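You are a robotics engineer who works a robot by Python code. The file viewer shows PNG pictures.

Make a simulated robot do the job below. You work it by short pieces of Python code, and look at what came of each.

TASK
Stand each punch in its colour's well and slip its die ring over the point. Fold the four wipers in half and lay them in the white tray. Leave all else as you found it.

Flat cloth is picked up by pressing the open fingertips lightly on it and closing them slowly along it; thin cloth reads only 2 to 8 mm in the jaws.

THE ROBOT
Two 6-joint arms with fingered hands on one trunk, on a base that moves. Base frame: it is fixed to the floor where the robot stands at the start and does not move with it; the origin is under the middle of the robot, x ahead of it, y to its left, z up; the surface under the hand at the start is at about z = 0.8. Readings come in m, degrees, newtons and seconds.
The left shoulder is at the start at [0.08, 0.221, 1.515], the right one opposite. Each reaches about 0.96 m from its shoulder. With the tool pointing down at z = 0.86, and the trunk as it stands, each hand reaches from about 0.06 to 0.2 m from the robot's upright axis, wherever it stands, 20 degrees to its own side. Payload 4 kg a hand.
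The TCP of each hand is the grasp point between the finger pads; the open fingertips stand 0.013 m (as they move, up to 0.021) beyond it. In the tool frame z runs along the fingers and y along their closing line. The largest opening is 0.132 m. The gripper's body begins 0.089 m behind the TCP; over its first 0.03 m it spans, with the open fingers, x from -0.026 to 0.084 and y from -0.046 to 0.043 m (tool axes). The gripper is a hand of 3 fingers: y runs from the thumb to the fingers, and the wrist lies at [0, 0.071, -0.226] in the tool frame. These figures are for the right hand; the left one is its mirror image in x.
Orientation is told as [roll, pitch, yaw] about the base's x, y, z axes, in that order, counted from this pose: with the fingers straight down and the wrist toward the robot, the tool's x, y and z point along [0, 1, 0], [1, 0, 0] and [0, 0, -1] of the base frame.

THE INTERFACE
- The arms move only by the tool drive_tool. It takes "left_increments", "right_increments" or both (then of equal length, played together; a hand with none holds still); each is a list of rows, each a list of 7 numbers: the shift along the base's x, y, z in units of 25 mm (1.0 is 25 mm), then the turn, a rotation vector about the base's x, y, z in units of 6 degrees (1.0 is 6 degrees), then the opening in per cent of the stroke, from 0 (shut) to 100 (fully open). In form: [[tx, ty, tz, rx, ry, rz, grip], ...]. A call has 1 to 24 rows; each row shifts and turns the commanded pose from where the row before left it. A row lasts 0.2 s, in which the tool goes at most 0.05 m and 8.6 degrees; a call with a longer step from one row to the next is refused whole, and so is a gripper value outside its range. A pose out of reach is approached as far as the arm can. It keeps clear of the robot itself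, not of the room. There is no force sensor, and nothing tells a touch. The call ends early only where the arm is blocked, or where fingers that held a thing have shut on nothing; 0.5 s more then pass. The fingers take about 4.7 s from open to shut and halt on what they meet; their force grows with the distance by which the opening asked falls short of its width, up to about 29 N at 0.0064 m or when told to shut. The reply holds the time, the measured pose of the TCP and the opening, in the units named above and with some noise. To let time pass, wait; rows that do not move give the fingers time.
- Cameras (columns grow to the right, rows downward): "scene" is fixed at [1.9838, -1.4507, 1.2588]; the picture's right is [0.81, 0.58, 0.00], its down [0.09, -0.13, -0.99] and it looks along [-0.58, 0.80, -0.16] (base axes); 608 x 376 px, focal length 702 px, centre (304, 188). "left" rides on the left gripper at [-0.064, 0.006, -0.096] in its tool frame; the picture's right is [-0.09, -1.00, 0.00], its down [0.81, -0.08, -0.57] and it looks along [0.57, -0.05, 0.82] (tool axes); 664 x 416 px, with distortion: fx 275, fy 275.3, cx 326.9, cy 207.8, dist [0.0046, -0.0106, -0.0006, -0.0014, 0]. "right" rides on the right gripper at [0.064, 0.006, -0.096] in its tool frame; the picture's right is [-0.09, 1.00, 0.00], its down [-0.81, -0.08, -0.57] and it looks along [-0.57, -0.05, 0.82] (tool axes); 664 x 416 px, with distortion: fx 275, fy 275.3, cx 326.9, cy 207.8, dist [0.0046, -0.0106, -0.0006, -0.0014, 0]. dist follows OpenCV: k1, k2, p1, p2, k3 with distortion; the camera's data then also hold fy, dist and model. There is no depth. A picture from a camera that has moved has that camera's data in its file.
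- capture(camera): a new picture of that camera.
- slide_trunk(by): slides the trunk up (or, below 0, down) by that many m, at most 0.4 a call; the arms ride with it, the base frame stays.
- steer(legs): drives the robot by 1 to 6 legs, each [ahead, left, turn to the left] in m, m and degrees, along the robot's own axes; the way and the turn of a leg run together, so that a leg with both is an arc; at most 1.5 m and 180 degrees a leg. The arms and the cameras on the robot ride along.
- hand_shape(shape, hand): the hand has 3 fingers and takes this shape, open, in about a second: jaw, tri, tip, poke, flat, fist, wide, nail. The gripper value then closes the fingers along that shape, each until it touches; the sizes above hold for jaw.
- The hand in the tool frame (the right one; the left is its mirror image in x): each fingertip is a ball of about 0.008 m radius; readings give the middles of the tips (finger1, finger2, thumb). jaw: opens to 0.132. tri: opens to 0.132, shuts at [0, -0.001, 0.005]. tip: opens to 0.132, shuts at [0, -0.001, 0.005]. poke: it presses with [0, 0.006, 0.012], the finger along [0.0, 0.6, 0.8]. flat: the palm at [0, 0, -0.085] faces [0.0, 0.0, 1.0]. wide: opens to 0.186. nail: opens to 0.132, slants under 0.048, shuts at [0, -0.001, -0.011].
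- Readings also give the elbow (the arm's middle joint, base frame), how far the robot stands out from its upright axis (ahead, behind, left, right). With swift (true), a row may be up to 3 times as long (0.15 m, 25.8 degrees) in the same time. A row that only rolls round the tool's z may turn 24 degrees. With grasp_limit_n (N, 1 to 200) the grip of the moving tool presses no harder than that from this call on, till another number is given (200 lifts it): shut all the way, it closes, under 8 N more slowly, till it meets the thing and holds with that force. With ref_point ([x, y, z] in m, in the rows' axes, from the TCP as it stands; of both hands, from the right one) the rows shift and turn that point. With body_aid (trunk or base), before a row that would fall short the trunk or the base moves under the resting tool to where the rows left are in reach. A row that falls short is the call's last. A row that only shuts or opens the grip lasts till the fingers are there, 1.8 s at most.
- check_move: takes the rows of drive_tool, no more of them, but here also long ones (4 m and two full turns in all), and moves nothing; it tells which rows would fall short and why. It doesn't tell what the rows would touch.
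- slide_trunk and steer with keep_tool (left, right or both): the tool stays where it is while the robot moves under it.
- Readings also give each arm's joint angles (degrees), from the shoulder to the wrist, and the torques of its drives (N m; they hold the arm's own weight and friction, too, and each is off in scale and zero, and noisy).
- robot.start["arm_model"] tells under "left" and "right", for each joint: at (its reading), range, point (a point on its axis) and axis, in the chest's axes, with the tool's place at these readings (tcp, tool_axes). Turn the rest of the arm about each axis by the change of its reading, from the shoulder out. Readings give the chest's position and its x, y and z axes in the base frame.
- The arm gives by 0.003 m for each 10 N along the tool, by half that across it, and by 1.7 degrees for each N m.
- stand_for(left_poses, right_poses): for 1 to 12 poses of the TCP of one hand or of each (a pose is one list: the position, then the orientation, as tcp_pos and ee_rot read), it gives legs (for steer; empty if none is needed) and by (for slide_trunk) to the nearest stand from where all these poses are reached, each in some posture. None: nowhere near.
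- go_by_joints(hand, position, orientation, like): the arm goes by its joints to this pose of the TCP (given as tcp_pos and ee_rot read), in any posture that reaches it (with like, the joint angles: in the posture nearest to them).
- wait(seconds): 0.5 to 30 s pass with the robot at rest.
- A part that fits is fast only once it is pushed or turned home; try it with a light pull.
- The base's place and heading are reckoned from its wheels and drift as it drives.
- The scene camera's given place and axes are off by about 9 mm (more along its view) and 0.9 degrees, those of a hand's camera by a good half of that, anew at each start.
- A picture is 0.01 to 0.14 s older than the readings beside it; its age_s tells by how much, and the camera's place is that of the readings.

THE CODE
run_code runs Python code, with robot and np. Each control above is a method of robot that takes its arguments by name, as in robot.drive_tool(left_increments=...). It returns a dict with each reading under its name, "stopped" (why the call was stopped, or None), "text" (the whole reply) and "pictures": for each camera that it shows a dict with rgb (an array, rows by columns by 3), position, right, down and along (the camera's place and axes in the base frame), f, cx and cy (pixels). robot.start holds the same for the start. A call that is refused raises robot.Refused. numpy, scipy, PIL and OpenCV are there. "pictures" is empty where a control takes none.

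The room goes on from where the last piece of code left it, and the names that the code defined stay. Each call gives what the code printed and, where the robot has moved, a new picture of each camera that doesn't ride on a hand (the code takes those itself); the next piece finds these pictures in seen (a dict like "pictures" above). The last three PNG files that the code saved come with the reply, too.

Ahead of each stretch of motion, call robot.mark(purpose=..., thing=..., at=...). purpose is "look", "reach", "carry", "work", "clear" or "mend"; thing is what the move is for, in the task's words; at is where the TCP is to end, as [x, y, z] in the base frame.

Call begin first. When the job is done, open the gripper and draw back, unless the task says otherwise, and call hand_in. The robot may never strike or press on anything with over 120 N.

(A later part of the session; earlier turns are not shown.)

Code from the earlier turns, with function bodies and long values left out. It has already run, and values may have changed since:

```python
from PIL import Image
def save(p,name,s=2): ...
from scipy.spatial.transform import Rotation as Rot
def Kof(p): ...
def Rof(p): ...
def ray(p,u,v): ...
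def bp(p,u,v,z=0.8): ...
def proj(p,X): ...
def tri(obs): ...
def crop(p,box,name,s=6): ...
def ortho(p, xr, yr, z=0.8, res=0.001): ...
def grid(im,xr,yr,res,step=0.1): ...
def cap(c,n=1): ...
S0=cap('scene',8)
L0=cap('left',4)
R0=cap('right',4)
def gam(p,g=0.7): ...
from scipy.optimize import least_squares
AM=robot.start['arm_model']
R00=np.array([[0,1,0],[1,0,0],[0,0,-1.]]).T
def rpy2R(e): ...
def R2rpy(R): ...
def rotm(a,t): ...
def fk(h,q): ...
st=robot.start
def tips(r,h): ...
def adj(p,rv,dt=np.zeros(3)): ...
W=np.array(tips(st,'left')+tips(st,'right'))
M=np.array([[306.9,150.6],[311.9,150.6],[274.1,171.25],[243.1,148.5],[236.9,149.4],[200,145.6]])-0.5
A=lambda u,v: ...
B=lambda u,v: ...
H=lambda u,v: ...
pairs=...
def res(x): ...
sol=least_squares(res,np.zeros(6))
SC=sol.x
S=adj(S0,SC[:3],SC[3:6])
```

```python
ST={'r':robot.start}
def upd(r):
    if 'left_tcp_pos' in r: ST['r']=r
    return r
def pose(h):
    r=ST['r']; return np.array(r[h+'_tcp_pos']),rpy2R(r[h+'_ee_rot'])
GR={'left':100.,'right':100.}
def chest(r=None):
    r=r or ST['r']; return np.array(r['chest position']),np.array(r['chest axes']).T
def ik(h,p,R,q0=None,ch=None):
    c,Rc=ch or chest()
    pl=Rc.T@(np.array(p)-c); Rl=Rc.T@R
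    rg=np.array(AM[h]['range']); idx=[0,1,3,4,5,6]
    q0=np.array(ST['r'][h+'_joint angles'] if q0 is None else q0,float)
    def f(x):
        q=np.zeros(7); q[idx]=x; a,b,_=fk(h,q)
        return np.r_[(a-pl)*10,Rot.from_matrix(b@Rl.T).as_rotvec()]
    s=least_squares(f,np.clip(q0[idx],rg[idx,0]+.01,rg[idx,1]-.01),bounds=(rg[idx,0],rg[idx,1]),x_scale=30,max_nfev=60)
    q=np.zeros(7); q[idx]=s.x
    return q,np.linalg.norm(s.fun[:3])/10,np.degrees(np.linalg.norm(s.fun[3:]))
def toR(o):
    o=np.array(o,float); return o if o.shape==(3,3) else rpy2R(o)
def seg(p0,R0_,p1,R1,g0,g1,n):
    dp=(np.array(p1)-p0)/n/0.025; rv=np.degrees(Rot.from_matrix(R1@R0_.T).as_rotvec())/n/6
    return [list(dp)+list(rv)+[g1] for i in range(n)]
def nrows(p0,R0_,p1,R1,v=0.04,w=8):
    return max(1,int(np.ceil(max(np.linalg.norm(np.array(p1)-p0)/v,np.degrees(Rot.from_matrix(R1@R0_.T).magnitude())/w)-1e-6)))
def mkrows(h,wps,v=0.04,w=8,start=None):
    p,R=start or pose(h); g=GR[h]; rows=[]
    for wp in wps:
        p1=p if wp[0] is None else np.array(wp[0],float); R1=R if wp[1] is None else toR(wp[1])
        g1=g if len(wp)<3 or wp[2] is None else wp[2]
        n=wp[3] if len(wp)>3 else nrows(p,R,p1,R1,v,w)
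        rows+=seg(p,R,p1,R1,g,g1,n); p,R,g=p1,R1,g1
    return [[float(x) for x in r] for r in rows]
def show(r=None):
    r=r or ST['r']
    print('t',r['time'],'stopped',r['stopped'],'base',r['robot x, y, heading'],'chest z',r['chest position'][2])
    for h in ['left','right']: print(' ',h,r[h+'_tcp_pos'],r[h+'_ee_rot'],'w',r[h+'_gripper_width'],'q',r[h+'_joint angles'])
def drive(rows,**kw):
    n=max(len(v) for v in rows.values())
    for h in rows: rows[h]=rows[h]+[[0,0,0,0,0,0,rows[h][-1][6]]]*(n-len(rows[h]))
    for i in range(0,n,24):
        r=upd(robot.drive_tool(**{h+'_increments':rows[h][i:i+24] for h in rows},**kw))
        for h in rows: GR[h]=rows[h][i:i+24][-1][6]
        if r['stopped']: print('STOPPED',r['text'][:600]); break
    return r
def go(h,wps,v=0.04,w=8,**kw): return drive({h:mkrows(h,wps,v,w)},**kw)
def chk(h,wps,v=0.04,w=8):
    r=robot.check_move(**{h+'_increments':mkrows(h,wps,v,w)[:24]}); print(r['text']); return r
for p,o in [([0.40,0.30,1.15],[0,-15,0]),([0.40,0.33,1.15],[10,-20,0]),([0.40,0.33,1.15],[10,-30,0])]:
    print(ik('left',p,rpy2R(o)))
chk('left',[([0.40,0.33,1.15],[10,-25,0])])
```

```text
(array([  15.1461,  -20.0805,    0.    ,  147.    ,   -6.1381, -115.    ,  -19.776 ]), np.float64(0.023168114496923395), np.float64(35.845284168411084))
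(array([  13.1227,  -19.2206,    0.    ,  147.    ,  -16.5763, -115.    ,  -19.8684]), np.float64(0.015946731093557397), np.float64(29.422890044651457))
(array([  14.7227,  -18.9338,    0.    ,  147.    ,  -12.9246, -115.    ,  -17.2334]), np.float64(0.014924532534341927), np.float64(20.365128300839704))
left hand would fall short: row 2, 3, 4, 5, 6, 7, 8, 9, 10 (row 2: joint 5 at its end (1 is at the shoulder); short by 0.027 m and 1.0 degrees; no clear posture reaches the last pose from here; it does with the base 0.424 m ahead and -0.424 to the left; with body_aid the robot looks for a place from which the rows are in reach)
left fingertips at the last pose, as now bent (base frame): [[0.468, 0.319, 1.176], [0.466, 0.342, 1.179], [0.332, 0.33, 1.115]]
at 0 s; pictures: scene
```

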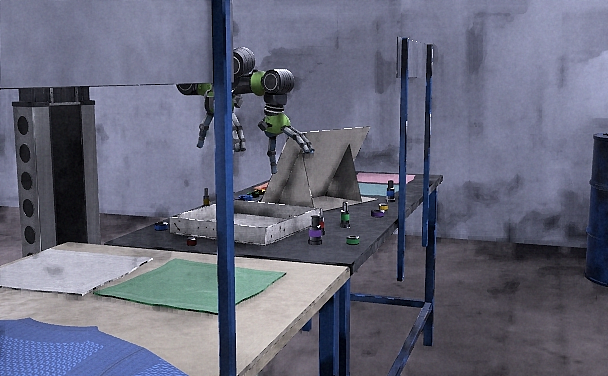

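```python
Z={h:fk(h,np.zeros(7)) for h in AM}
def aik(h,p,R,ch=None,allsol=False):
    c,Rc=ch or chest()
    pl=Rc.T@(np.array(p,float)-c); Rl=Rc.T@R
    t0,Rz,pts=Z[h]; w0=pts[5]; sh=pts[1]; el=pts[3]
    Rd=Rl@Rz.T; w=pl+Rd@(w0-t0); d=w-sh
    u=el-sh; f=w0-el; L1=np.hypot(u[0],u[2]); L2=np.hypot(f[0],f[2]); a1=np.arctan2(u[0],-u[2]); a2=np.arctan2(f[0],-f[2])
    rg=np.array(AM[h]['range']); sols=[]
    sg=1 if h=='left' else -1
    for back in [0,1]:
        yaw=np.arctan2(d[1],d[0]); r=np.hypot(d[0],d[1])
        if back: yaw=(yaw+2*np.pi)%(2*np.pi)-np.pi; r=-r
        D=np.hypot(r,d[2]); ce=(D*D-L1*L1-L2*L2)/(2*L1*L2)
        if abs(ce)>1: continue
        for es in [1,-1]:
            e=es*np.arccos(ce); th=np.arctan2(r,-d[2])-np.arctan2(L2*np.sin(e),L1+L2*np.cos(e))
            q2=th-a1; q4=e-(a2-a1)
            Ra=rotm([0,0,1],yaw)@rotm([0,-1,0],q2+q4); Mw=Ra.T@Rd
            # Mw = Rz(a) Ry(-b) Rz(c)
            for ws in [1,-1]:
                sb=ws*np.hypot(Mw[0,2],Mw[1,2]); b=np.arctan2(sb,Mw[2,2])
                a=np.arctan2(ws*Mw[1,2],ws*Mw[0,2]); cc=np.arctan2(ws*Mw[2,1],-ws*Mw[2,0])
                q=np.degrees([sg*yaw,q2,0,q4,sg*a,-b,sg*cc])
                mg=np.minimum(q-rg[:,0],rg[:,1]-q); mg[2]=99
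                sols.append((mg.min(),q))
    if allsol: return sols
    if not sols: return -99,None
    return max(sols,key=lambda s:s[0])
for h in AM:
    print(st[h+'_joint angles'])
    for m,q in aik(h,*pose(h),allsol=True): print(round(m,1),q.round(1))
ch0=(np.zeros(3),np.eye(3))
def reachmap(h,o,y=0.22):
    print(h,o,'y',y)
    xs=np.arange(0.2,1.01,0.05); print('      '+' '.join('%4.2f'%x for x in xs))
    for z in np.arange(-0.2,-0.81,-0.1):
        print('%5.2f '%z+' '.join(('%4d'%m if m>0 else '   .') for m in [aik(h,[x,y,z],rpy2R(o),ch0)[0] for x in xs]))
for o in [[0,0,0],[0,-30,0],[0,-60,0],[0,0,60],[0,0,90],[0,0,-90],[0,0,150]]: reachmap('left',o)
```

```text
[0.0, 36.5, 0.0, 59.2, 0.0, -106.9, 0.0]
9.1 [   0.1   37.5    0.    57.    -0.  -105.9   -0.1]
-16.0 [  0.1  37.5   0.   57.  180.  105.9 179.9]
-34.7 [  0.1  80.2   0.  -32.7  -0.  -58.9  -0.1]
-34.7 [  0.1  80.2   0.  -32.7 180.   58.9 179.9]
-72.9 [-179.9  -92.2    0.    57.   180.   -46.7   -0. ]
-72.9 [-179.9  -92.2    0.    57.    -0.    46.7  180. ]
-72.9 [-179.9  -49.5    0.   -32.7  180.   -93.7   -0.1]
-72.9 [-179.9  -49.5    0.   -32.7   -0.    93.7  179.9]
[-17.2, 71.0, 0.0, 0.7, 11.6, -110.1, 17.4]
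left [0, 0, 0] y 0.22
      0.20 0.25 0.30 0.35 0.40 0.45 0.50 0.55 0.60 0.65 0.70 0.75 0.80 0.85 0.90 0.95 1.00
-0.20    .    .    .    .    .    .    .    .    .    .    .    .    .    .    .    .    .
-0.30    .    .    .    .    .    .    .    .    .    .    .    .    .    .    .    .    .
-0.40    .    .    .    .    .    .    .    .    .    .    .    .    .    .    .    .    .
-0.50    .    .    .    .    .    .    .    .    .    .    .    .    .    .    .    .    .
-0.60    .    .    .    .    .    .    .    .    .    .    .    .    .    .    .    .    .
-0.70    .    .    .    .    .    .    3    .    .    .    .    .    .    .    .    .    .
-0.80   15   14   13   15   19    .    .    .    .    .    .    .    .    .    .    .    .
left [0, -30, 0] y 0.22
      0.20 0.25 0.30 0.35 0.40 0.45 0.50 0.55 0.60 0.65 0.70 0.75 0.80 0.85 0.90 0.95 1.00
-0.20    .    .    .    .    .    .    .    .    .    .    .    .    .    .    .    .    .
-0.30    .    .    .    .    .    .    .    .    .    .    .    .    .    .    .    .    .
-0.40    .    .    .    .    .    .    .    .    .    .    .    .    6    .    .    .    .
-0.50    0    2    .    .    .    .    .    .    .    .    4   11    .    .    .    .    .
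-0.60   17   18   14   10    8    7    7    8   11   15   21    .    .    .    .    .    .
-0.70   23   29   29   26   25   24   24   26   30   35    .    .    .    .    .    .    .
-0.80   32   38   44   43   42   43   45   29    .    .    .    .    .    .    .    .    .
left [0, -60, 0] y 0.22
      0.20 0.25 0.30 0.35 0.40 0.45 0.50 0.55 0.60 0.65 0.70 0.75 0.80 0.85 0.90 0.95 1.00
-0.20    .    .    .    .    .    .    .    .    .    .    .    .    1    8   17   23    .
-0.30    .    .    .    .    .    .    .    .    .    .    2    7   12   19   28    .    .
-0.40    .    .    .    .    0    6   12   12   13   15   17   21   26   33   35    .    .
-0.50    .    4    9   12   15   20   26   30   30   31   33   37   42   39    .    .    .
-0.60    5   11   18   26   33   37   43   47   47   48   50   53   31    .    .    .    .
-0.70   15   21   26   33   39   46   53   60   64   53   35    .    .    .    .    .    .
-0.80   28   33   38   43   50   56   48   36    .    .    .    .    .    .    .    .    .
left [0, 0, 60] y 0.22
      0.20 0.25 0.30 0.35 0.40 0.45 0.50 0.55 0.60 0.65 0.70 0.75 0.80 0.85 0.90 0.95 1.00
-0.20    .    .    .    .    .    .    .    .    .    .    .    .    .    .    .    .    .
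-0.30    .    .    .    .    .    .    .    .    .    .    .    .    .    .    .    .    .
-0.40    .    .    .    .    .    .    .    .    .    .    .    .    .    .    .    .    .
-0.50    .    .    .    .    .    .    .    .    .    .   12    .    .    .    .    .    .
-0.60    .    .    .    .    .    .    .    2    8   16    .    .    .    .    .    .    .
-0.70    9    8    8    8    9   11   15   21    .    .    .    .    .    .    .    .    .
-0.80   23   23   24   25   27   30    .    .    .    .    .    .    .    .    .    .    .
left [0, 0, 90] y 0.22
      0.20 0.25 0.30 0.35 0.40 0.45 0.50 0.55 0.60 0.65 0.70 0.75 0.80 0.85 0.90 0.95 1.00
-0.20    .    .    .    .    .    .    .    .    .    .    .    .    .    .    .    .    .
-0.30    .    .    .    .    .    .    .    .    .    .    .    6    .    .    .    .    .
-0.40    .    .    .    .    .    .    .    .    .    2    8   16    .    .    .    .    .
-0.50    .    .    .    .    .    1    3    5    9   13   20    .    .    .    .    .    .
-0.60    8   10   10   11   12   13   15   18   21   27    .    .    .    .    .    .    .
-0.70   21   22   23   24   25   26   29   32   28    .    .    .    .    .    .    .    .
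-0.80   33   35   37   38   40   43   18    .    .    .    .    .    .    .    .    .    .
left [0, 0, -90] y 0.22
      0.20 0.25 0.30 0.35 0.40 0.45 0.50 0.55 0.60 0.65 0.70 0.75 0.80 0.85 0.90 0.95 1.00
-0.20    .    .    .    .    .    .    .    .    .    .    .    .    .    .    .    .    .
-0.30    .    .    .    .    .    .    .    .    .    .    .    6    .    .    .    .    .
-0.40    .    .    .    .    .    .    .    .    .    2    8   16    .    .    .    .    .
-0.50    .    .    .    .    .    1    3    5    9   13   20    .    .    .    .    .    .
-0.60    8   10   10   11   12   13   15   17   21   27    .    .    .    .    .    .    .
-0.70   21   22   23   24   25   26   29   32   28    .    .    .    .    .    .    .    .
-0.80   33   35   37   38   40   43   18    .    .    .    .    .    .    .    .    .    .
left [0, 0, 150] y 0.22
      0.20 0.25 0.30 0.35 0.40 0.45 0.50 0.55 0.60 0.65 0.70 0.75 0.80 0.85 0.90 0.95 1.00
-0.20    .    .    .    .    .    .    .    .    .    5   12   16   19   23    .    .    .
-0.30    .    .    .    .    .    0    3    7   11   15   17   20   23   17    .    .    .
-0.40    .    .    .    0    7   14   18   18   19   20   22   24   28    .    .    .    .
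-0.50    1    3    7   12   18   25   24   24   25   26   28   30   15    .    .    .    .
-0.60   17   20   24   28   34   32   32   31   32   33   36    .    .    .    .    .    .
-0.70   23   29   36   43   44   42   41   41   43   36    .    .    .    .    .    .    .
-0.80   32   38   44   50   57   59   48   30    .    .    .    .    .    .    .    .    .
at 0 s; pictures: none, as the robot has not moved
```

```python
print(proj(S,[[0,0,0.9],[0.1,0.1,0.9],[-0.1,-0.1,0.9],[0.1,-0.1,0.9],[0.1,0.1,1.1]]))
for o in [[0,0,0],[0,0,-73],[0,0,-140]]:
    for p in [[0.884,0.474,0.812],[1.008,0.129,0.812]]:
        r=robot.stand_for(left_poses=[p+o]); print(p,o,r['text'])
crop(gam(S0),(0,60,130,270),'a.png',5)
crop(gam(S0),(280,160,480,376),'b.png',5)
crop(gam(R0,0.5),(0,0,260,280),'c.png',4)
```

```text
[[ 77.8389 178.4537]
 [121.0603 177.5227]
 [ 33.7965 179.4024]
 [ 70.921  185.1424]
 [118.5931 118.4775]]
[0.884, 0.474, 0.812] [0, 0, 0] legs: None
by: None
[1.008, 0.129, 0.812] [0, 0, 0] legs: None
by: None
[0.884, 0.474, 0.812] [0, 0, -73] legs: [[0.3, 0.075, 0.0]]
by: -0.3
[1.008, 0.129, 0.812] [0, 0, -73] legs: [[0.225, 0.0, 0.0], [0.0, 0.0, -60.0]]
by: -0.2
[0.884, 0.474, 0.812] [0, 0, -140] legs: [[0.225, 0.075, 0.0]]
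by: -0.3
[1.008, 0.129, 0.812] [0, 0, -140] legs: [[0.3, 0.075, 0.0], [0.0, 0.0, -15.0]]
by: -0.3
at 0 s; pictures: scene, a.png, b.png, c.png
```

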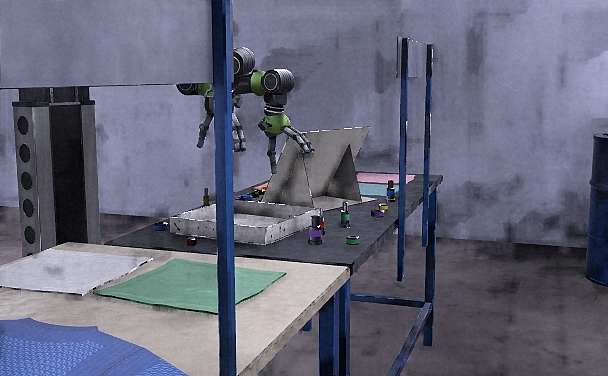

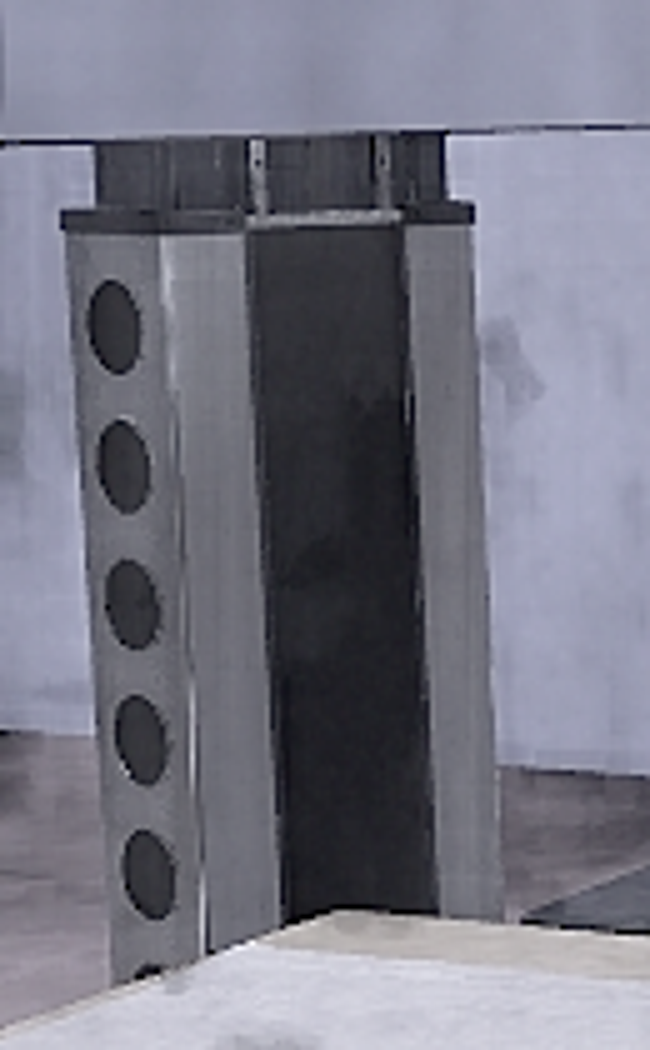

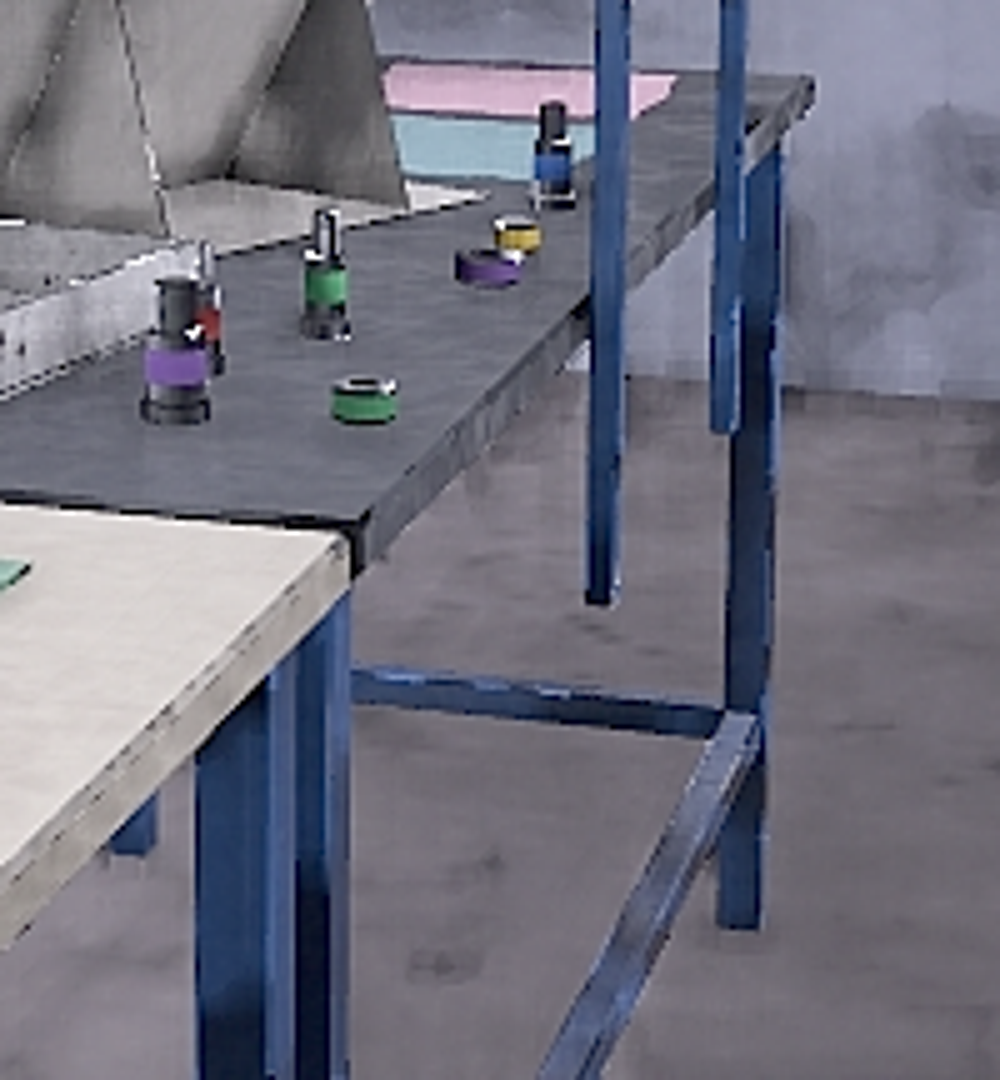

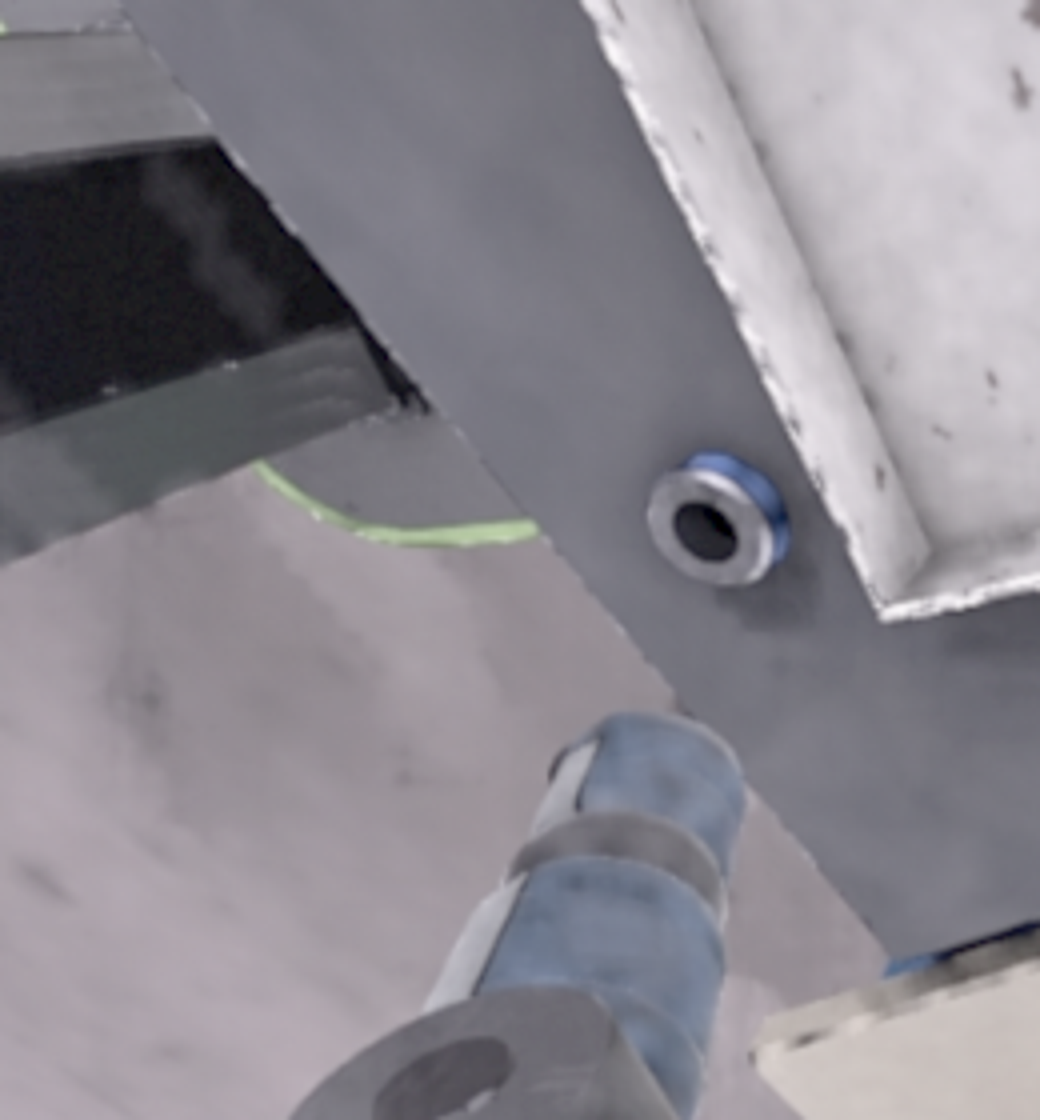

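```python
e1=bp(R0,*H(60,8)); e2=bp(R0,*H(445,480)); print(e1,e2,np.degrees(np.arctan2(*(e1-e2)[[0,1]])))
b1=bp(L0,*H(370,30)); b2=bp(L0,*H(638,828)); print(b1,b2,np.degrees(np.arctan2(*(b2-b1)[[0,1]])))
def ori(yaw,tilt=0,az=0):
    a=np.radians(az); return rotm([np.sin(a),-np.cos(a),0],np.radians(tilt))@rotm([0,0,1],np.radians(yaw))@R00
def campose(h,p,R,ref=None):
    src=L0 if h=='left' else R0
    p0,Rr=np.array(st[h+'_tcp_pos']),rpy2R(st[h+'_ee_rot'])
    q={k:src[k] for k in src if k!='rgb'}
    q['position']=np.array(p)+R@Rr.T@(src['position']-p0)
    for k in ['right','down','along']: q[k]=R@Rr.T@src[k]
    return q
pts={'ypunch':[0.37,0.23,0.84],'well1':[0.36,0.48,0.81],'well2':[0.3,0.75,0.81],'board top':[0.66,0.53,1.04],'board bot':[0.52,0.55,0.8],'cyan':[0.55,0.98,0.8],'pink':[0.45,1.3,0.8],'frontL':[0.1,1.1,0.8]}
for p,o in [([0.40,0.33,1.05],(-45,35,10)),([0.36,0.36,1.05],(-40,40,20)),([0.38,0.30,1.03],(-50,30,10)),([0.38,0.38,1.08],(-45,45,10))]:
    R=ori(*o); print(p,o,aik('left',p,R)); c=campose('left',p,R); print('  cam',c['position'],{k:proj(c,v).round().tolist() for k,v in pts.items()})
for p,o in [([0.50,-0.18,1.03],(90,20,0)),([0.45,-0.18,1.03],(100,25,10))]:
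    print(aik('right',p,ori(*o)))
```

```text
[0.3584 0.0864 0.8   ] [ 0.4599 -0.253   0.8   ] -16.6428276768878
[1.0427 0.1742 0.8   ] [0.7739 1.0496 0.8   ] -17.07221370911138
[0.4, 0.33, 1.05] (-45, 35, 10) (np.float64(11.071582010770214), array([   8.5736,  -19.3166,    0.    ,  134.2568,  -33.2314, -103.9284,  -54.7583]))
  cam [0.3127 0.2737 1.101 ] {'ypunch': [383.0, -241.0], 'well1': [548.0, 79.0], 'well2': [653.0, 223.0], 'board top': [303.0, 288.0], 'board bot': [430.0, 156.0], 'cyan': [501.0, 274.0], 'pink': [579.0, 327.0], 'frontL': [779.0, 314.0]}
[0.36, 0.36, 1.05] (-40, 40, 20) (np.float64(9.502172873795246), array([ 12.2471, -27.5919,   0.    , 137.4978, -36.1705, -96.397 , -48.3729]))
  cam [0.276  0.2913 1.0903] {'ypunch': [305.0, -260.0], 'well1': [492.0, 50.0], 'well2': [585.0, 194.0], 'board top': [263.0, 247.0], 'board bot': [389.0, 123.0], 'cyan': [458.0, 238.0], 'pink': [525.0, 286.0], 'frontL': [729.0, 291.0]}
[0.38, 0.3, 1.03] (-50, 30, 10) (np.float64(8.301293414477982), array([   1.1914,  -21.5098,    0.    ,  133.2021,  -36.4029, -106.6987,  -54.2062]))
  cam [0.2938 0.2484 1.0875] {'ypunch': [342.0, -120.0], 'well1': [520.0, 115.0], 'well2': [643.0, 228.0], 'board top': [316.0, 324.0], 'board bot': [423.0, 185.0], 'cyan': [509.0, 286.0], 'pink': [595.0, 329.0], 'frontL': [783.0, 297.0]}
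[0.38, 0.38, 1.08] (-45, 45, 10) (np.float64(6.636254382110252), array([ 23.6146, -25.8194,   0.    , 140.3637, -26.6105, -88.3647, -61.024 ]))
  cam [0.2854 0.3224 1.1136] {'ypunch': [329.0, 91.0], 'well1': [569.0, -9.0], 'well2': [679.0, 179.0], 'board top': [298.0, 224.0], 'board bot': [438.0, 96.0], 'cyan': [511.0, 236.0], 'pink': [590.0, 297.0], 'frontL': [769.0, 295.0]}
(np.float64(11.067062451132728), array([ -18.0043,   -0.8735,    0.    ,  114.6062,  -45.7743, -103.9329,  -80.1038]))
(np.float64(21.368354480172925), array([-19.5635, -13.5728,   0.    , 125.6316, -43.814 , -93.4901, -81.3749]))
at 0 s; pictures: none, as the robot has not moved
```

```python
def visL(uv):
    u,v=uv
    if not(15<u<650 and 10<v<405): return False
    if 425<u<565 and v>185: return False
    if 55<u<215 and v>135: return False
    return True
best=[]
for x in [0.34,0.38,0.42]:
  for y in [0.22,0.26,0.3]:
    for z in [0.97,1.0,1.03,1.06]:
      for yaw in [-70,-55,-40,-25,-10]:
        for tilt in [15,25,35]:
          for az in [-30,0,30]:
            R=ori(yaw,tilt,az); m,q=aik('left',[x,y,z],R)
            if m<5: continue
            c=campose('left',[x,y,z],R); uv=proj(c,list(pts.values()))
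            best.append((sum(visL(a) for a in uv),z,m,[x,y,z],(yaw,tilt,az),[k for k,a in zip(pts,uv) if not visL(a)]))
best.sort(key=lambda b:(-b[0],-b[1],-b[2]))
for b in best[:15]: print(b)
```

```text
(6, 1.06, np.float64(9.302139904620788), [0.34, 0.3, 1.06], (-70, 35, 30), ['ypunch', 'frontL'])
(6, 1.03, np.float64(13.241752948298995), [0.34, 0.3, 1.03], (-70, 35, 30), ['ypunch', 'frontL'])
(5, 1.06, np.float64(6.058905448106287), [0.34, 0.3, 1.06], (-70, 25, 30), ['ypunch', 'cyan', 'frontL'])
(5, 1.03, np.float64(9.490573330656645), [0.34, 0.3, 1.03], (-70, 25, 30), ['ypunch', 'cyan', 'frontL'])
(5, 1.03, np.float64(9.297256441068171), [0.34, 0.3, 1.03], (-55, 25, 0), ['ypunch', 'cyan', 'frontL'])
(5, 1.03, np.float64(6.825302070541909), [0.38, 0.3, 1.03], (-55, 35, 30), ['ypunch', 'cyan', 'frontL'])
(5, 1.03, np.float64(6.736900410350643), [0.34, 0.3, 1.03], (-55, 35, 30), ['ypunch', 'cyan', 'frontL'])
(5, 1.03, np.float64(5.878497601145341), [0.38, 0.26, 1.03], (-70, 35, 30), ['ypunch', 'well2', 'pink'])
(5, 1.0, np.float64(16.955405338274645), [0.38, 0.3, 1.0], (-70, 35, 30), ['ypunch', 'well2', 'pink'])
(5, 1.0, np.float64(13.88875218224652), [0.34, 0.3, 1.0], (-55, 25, 0), ['ypunch', 'cyan', 'frontL'])
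(5, 1.0, np.float64(12.550479833978997), [0.42, 0.3, 1.0], (-70, 25, 30), ['ypunch', 'well2', 'pink'])
(5, 1.0, np.float64(10.166491524509638), [0.38, 0.3, 1.0], (-55, 35, 30), ['ypunch', 'cyan', 'frontL'])
(5, 1.0, np.float64(10.095797362215933), [0.34, 0.3, 1.0], (-55, 35, 30), ['ypunch', 'cyan', 'frontL'])
(5, 1.0, np.float64(8.654190437201663), [0.38, 0.26, 1.0], (-70, 35, 30), ['ypunch', 'well2', 'pink'])
(5, 1.0, np.float64(8.107125749898884), [0.34, 0.26, 1.0], (-55, 25, 0), ['board bot', 'cyan', 'frontL'])
at 0 s; pictures: none, as the robot has not moved
```

```python
TH=16.9
U=np.array([np.cos(np.radians(TH)),np.sin(np.radians(TH)),0]);V=np.array([-U[1],U[0],0])
def uv(p): p=np.array(p,float); return np.array([p[:2]@U[:2],p[:2]@V[:2]]+list(p[2:3]))
def xy(u,v,z=0.8): return u*U+v*V+[0,0,z]
def fkw(h,q,ch=None):
    c,Rc=ch or chest(); p,R,pts=fk(h,q); return c+Rc@p,Rc@R,c+pts@Rc.T
def resample(Ps,Rs,v=0.04,w=8,n=None,ease=True):
    ds=[max(np.linalg.norm(Ps[i+1]-Ps[i])/v,np.degrees(Rot.from_matrix(Rs[i+1]@Rs[i].T).magnitude())/w,1e-6) for i in range(len(Ps)-1)]
    s=np.r_[0,np.cumsum(ds)]
    nn=max(1,int(np.ceil(s[-1]-1e-6)))+(1 if ease and s[-1]>2 else 0)
    n=max(n or 0,nn)
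    wt=np.ones(n)
    if ease and s[-1]>2: wt[0]=wt[-1]=0.5
    t=np.r_[0,np.cumsum(wt)]/wt.sum()*s[-1]
    from scipy.spatial.transform import Slerp
    sl=Slerp(s,Rot.from_matrix(np.array(Rs))); t=np.clip(t,0,s[-1])
    return np.array([np.interp(t,s,np.array(Ps)[:,k]) for k in range(3)]).T, sl(t).as_matrix()
def torows(Ps,Rs,g):
    n=len(Ps)-1; g=np.broadcast_to(g,(n,))
    return [[float(x) for x in np.r_[(Ps[i+1]-Ps[i])/0.025,np.degrees(Rot.from_matrix(Rs[i+1]@Rs[i].T).as_rotvec())/6,g[i]]] for i in range(n)]
def jdense(h,p1,R1,N=40,start=None):
    p0,Ra=start or pose(h)
    q0=np.array(ST['r'][h+'_joint angles']) if start is None else aik(h,p0,Ra)[1]
    m,q1=aik(h,p1,R1); assert m>0,(m,q1)
    a,Aa,_=fkw(h,q0); b,Bb,_=fkw(h,q1); Ps=[];Rs=[]
    r0=Rot.from_matrix(Ra@Aa.T).as_rotvec(); r1=Rot.from_matrix(R1@Bb.T).as_rotvec()
    for t in np.linspace(0,1,N):
        p,R,_=fkw(h,q0+(q1-q0)*t); Ps.append(p+(1-t)*(p0-a)+t*(np.array(p1)-b)); Rs.append(Rot.from_rotvec((1-t)*r0+t*r1).as_matrix()@R)
    return Ps,Rs
dl=jdense('left',[0.35,0.29,1.04],ori(-60,30,10)); dr=jdense('right',[0.48,-0.16,1.03],ori(100,20,10))
a=resample(*dl); b=resample(*dr); n=max(len(a[0]),len(b[0]))-1
a=resample(*dl,n=n); b=resample(*dr,n=n)
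print(np.c_[a[0],b[0]])
rowsL=torows(*a,100); rowsR=torows(*b,100)
print(robot.check_move(left_increments=rowsL,right_increments=rowsR)['text'])
```

```text
[[ 0.7285  0.2213  0.9975  0.6627 -0.0194  1.057 ]
 [ 0.718   0.2227  0.9903  0.6695 -0.0184  1.0469]
 [ 0.6949  0.2257  0.9778  0.6805 -0.0169  1.0283]
 [ 0.6694  0.229   0.9683  0.6878 -0.0164  1.0119]
 [ 0.6429  0.2325  0.9621  0.6912 -0.0171  0.9977]
 [ 0.6159  0.2363  0.9587  0.6907 -0.0191  0.9857]
 [ 0.5888  0.2403  0.9579  0.6862 -0.0228  0.9762]
 [ 0.5617  0.2446  0.9594  0.6777 -0.0282  0.9691]
 [ 0.5349  0.2491  0.963   0.6653 -0.0357  0.9647]
 [ 0.5084  0.2539  0.9685  0.649  -0.0455  0.9631]
 [ 0.4824  0.2589  0.9756  0.6289 -0.0578  0.9646]
 [ 0.4569  0.2642  0.9844  0.6053 -0.0727  0.9695]
 [ 0.432   0.2696  0.9946  0.5782 -0.0905  0.9782]
 [ 0.4078  0.2752  1.0061  0.549  -0.1103  0.9905]
 [ 0.3841  0.281   1.0188  0.5208 -0.1303  1.0051]
 [ 0.3612  0.287   1.0327  0.4934 -0.1501  1.0213]
 [ 0.35    0.29    1.04    0.48   -0.16    1.03  ]]
every row is in reach
left fingertips at the last pose, as now bent (base frame): [[0.376, 0.219, 1.044], [0.393, 0.231, 1.055], [0.316, 0.355, 1.025]]
right fingertips at the last pose, as now bent (base frame): [[0.454, -0.09, 1.023], [0.476, -0.086, 1.031], [0.491, -0.235, 1.028]]
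at 0 s; pictures: scene
```

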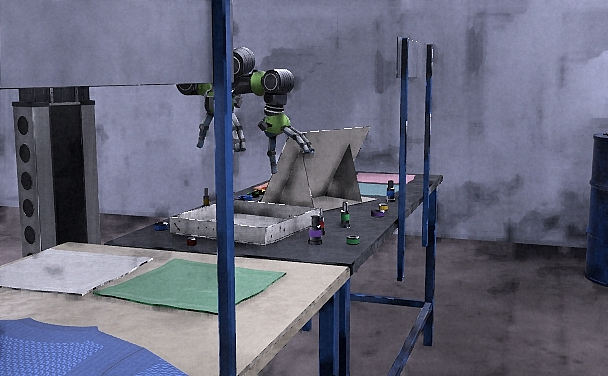

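```python
def handpts(h,p,R,w=0.132):
    sx=1 if h=='right' else -1; a=w/2+0.009
    L=[[0.012,a,0.005],[-0.012,a,0.005],[0,-a,0.004],[0.012,a*.6+.03,-0.05],[-0.012,a*.6+.03,-0.05],[0,-a*.6-.03,-0.05],[0.084,0,-0.1],[0.06,0.03,-0.1],[0.06,-0.03,-0.1],[-0.028,0.04,-0.1],[-0.028,-0.04,-0.1],[0,0.071,-0.226]]
    L=np.array(L)*[sx,1,1]; return np.array(p)+L@R.T
for p,R in zip(*a):
    hp=handpts('left',p,R); k=hp[:,0]>0.47
    print(p,hp[k,1].max() if k.any() else None,hp[:,2].min())
ok=all((lambda hp:(hp[hp[:,0]>0.47,1]<0.32).all())(handpts('left',p,R)) for p,R in zip(*a))
print(ok)
if ok:
    robot.mark(purpose='look',thing='wells and punches',at=[0.35,0.29,1.04])
    drive({'left':rowsL,'right':rowsR}); show()
    L1=cap('left',4);R1=cap('right',4); save(L1,'left.png');save(R1,'right.png')
```

```text
[0.7285 0.2213 0.9975] 0.2493 0.9580861787527426
[0.718  0.2227 0.9903] 0.25265018825403435 0.9501098647582581
[0.6949 0.2257 0.9778] 0.25940384391885357 0.9365261829205375
[0.6694 0.229  0.9683] 0.2660979067723111 0.9265900534680431
[0.6429 0.2325 0.9621] 0.27248324067918794 0.9204856343889882
[0.6159 0.2363 0.9587] 0.27857067995195933 0.9177846214020124
[0.5888 0.2403 0.9579] 0.2843820701008873 0.9181367498127293
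[0.5617 0.2446 0.9594] 0.2899427468703065 0.9212089098743239
[0.5349 0.2491 0.963 ] 0.2932320715490356 0.9266440597240364
[0.5084 0.2539 0.9685] 0.2490372207139324 0.9342769091181041
[0.4824 0.2589 0.9756] 0.21587980502023665 0.9437954343933481
[0.4569 0.2642 0.9844] 0.21739113733833984 0.9551326737772048
[0.432  0.2696 0.9946] 0.21945847175104854 0.9680326833138787
[0.4078 0.2752 1.0061] None 0.9823655825574464
[0.3841 0.281  1.0188] None 0.9980126846561364
[0.3612 0.287  1.0327] None 1.014864450919043
[0.35 0.29 1.04] None 1.0237101430101496
True
t 4.7 stopped None base [-0.0001, 0.0005, -0.2] chest z 1.5145
  left [0.3488, 0.2893, 1.0415] [28.3, -9.8, -62.6] w 0.1318 q [-3.9, -28.3, 0.0, 138.6, -40.6, -103.3, -58.3]
  right [0.4763, -0.1618, 1.0318] [-19.9, -0.2, 99.9] w 0.1318 q [-20.4, -5.6, 0.0, 120.1, -43.4, -99.9, -85.7]
at 5 s; pictures: scene, left.png, right.png
```

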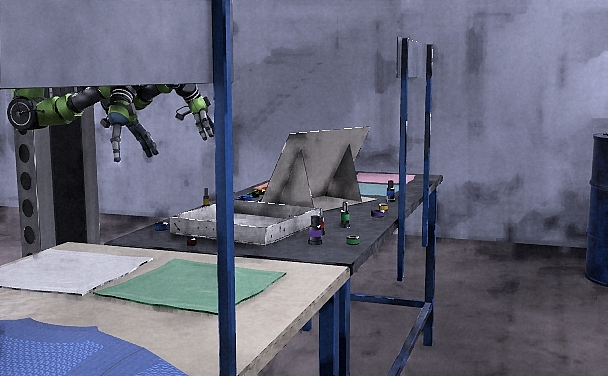

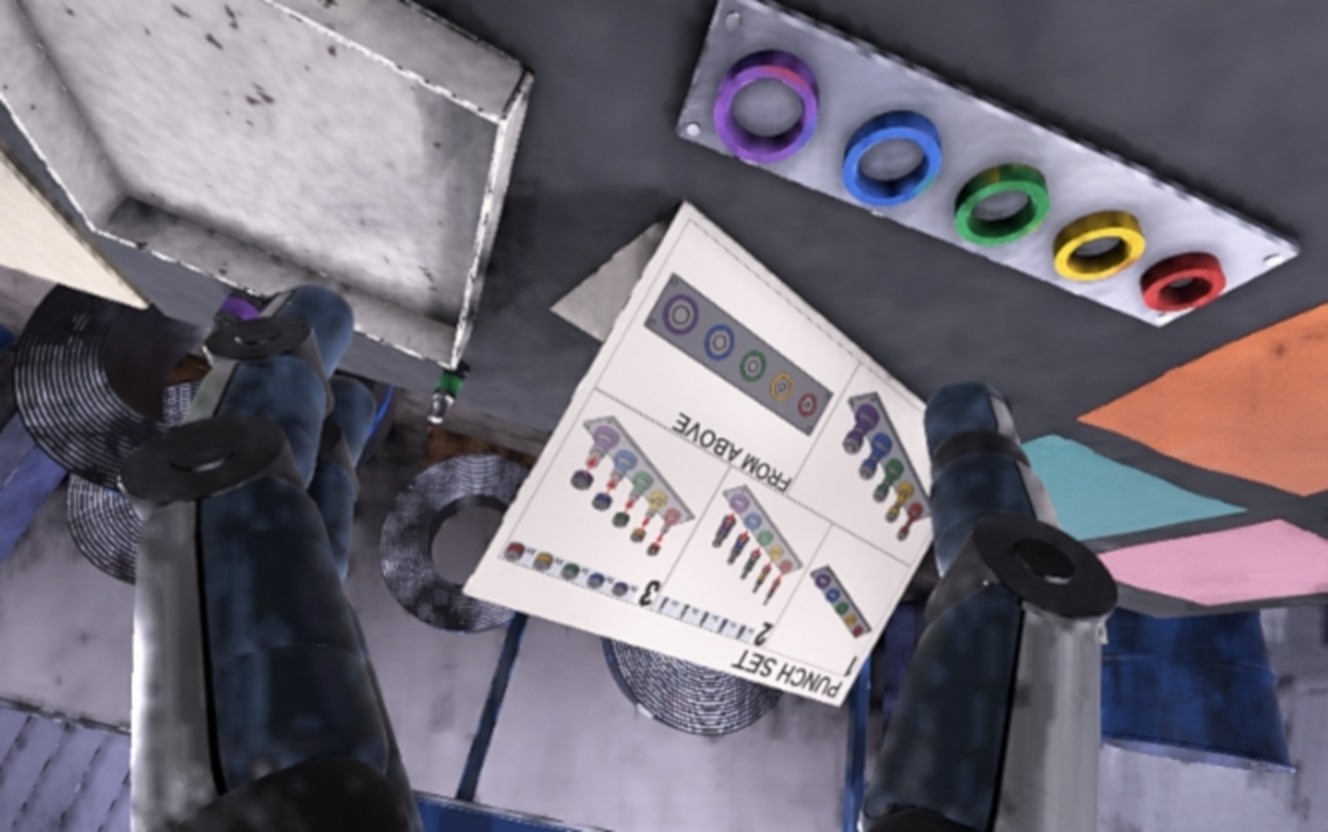

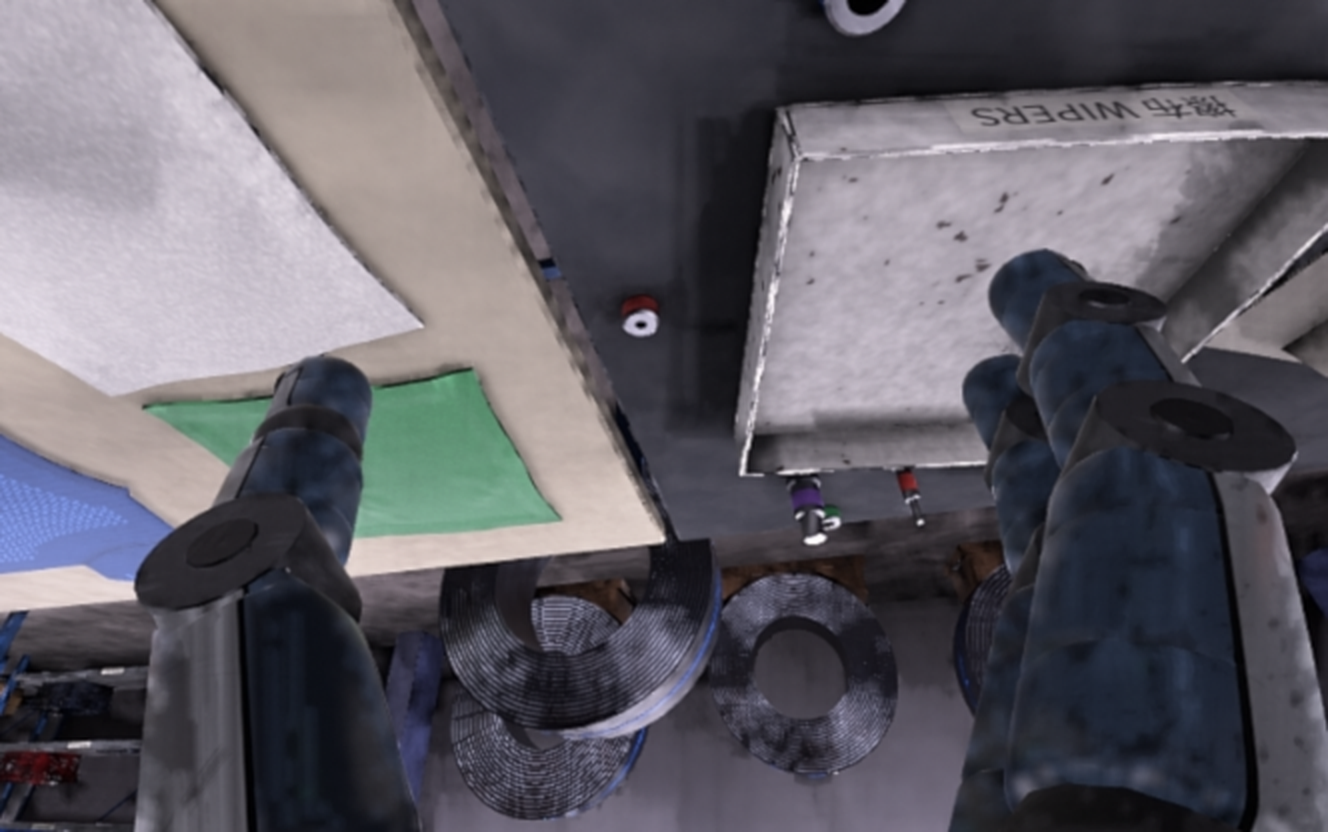

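```python
def orthoT(p,ur,vr,z=0.8,res=0.001,step=0.1,g=True):
    q=dict(p); Rt=np.array([U,V,[0,0,1]])
    for k in ['position','right','down','along']: q[k]=Rt@p[k]
    im=ortho(q,ur,vr,z,res); return grid(im,ur,vr,res,step) if g else im
Image.fromarray(orthoT(L1,(0.3,1.1),(-0.1,1.4))).save('a.png')
Image.fromarray(orthoT(R1,(0.3,1.1),(-1.2,0.3))).save('b.png')
im=Image.fromarray(L1['rgb']).crop((225,95,485,365)).rotate(180).resize((1300,1350),Image.LANCZOS); im.save('c.png')
```

```text
at 5 s; pictures: a.png, b.png, c.png
```

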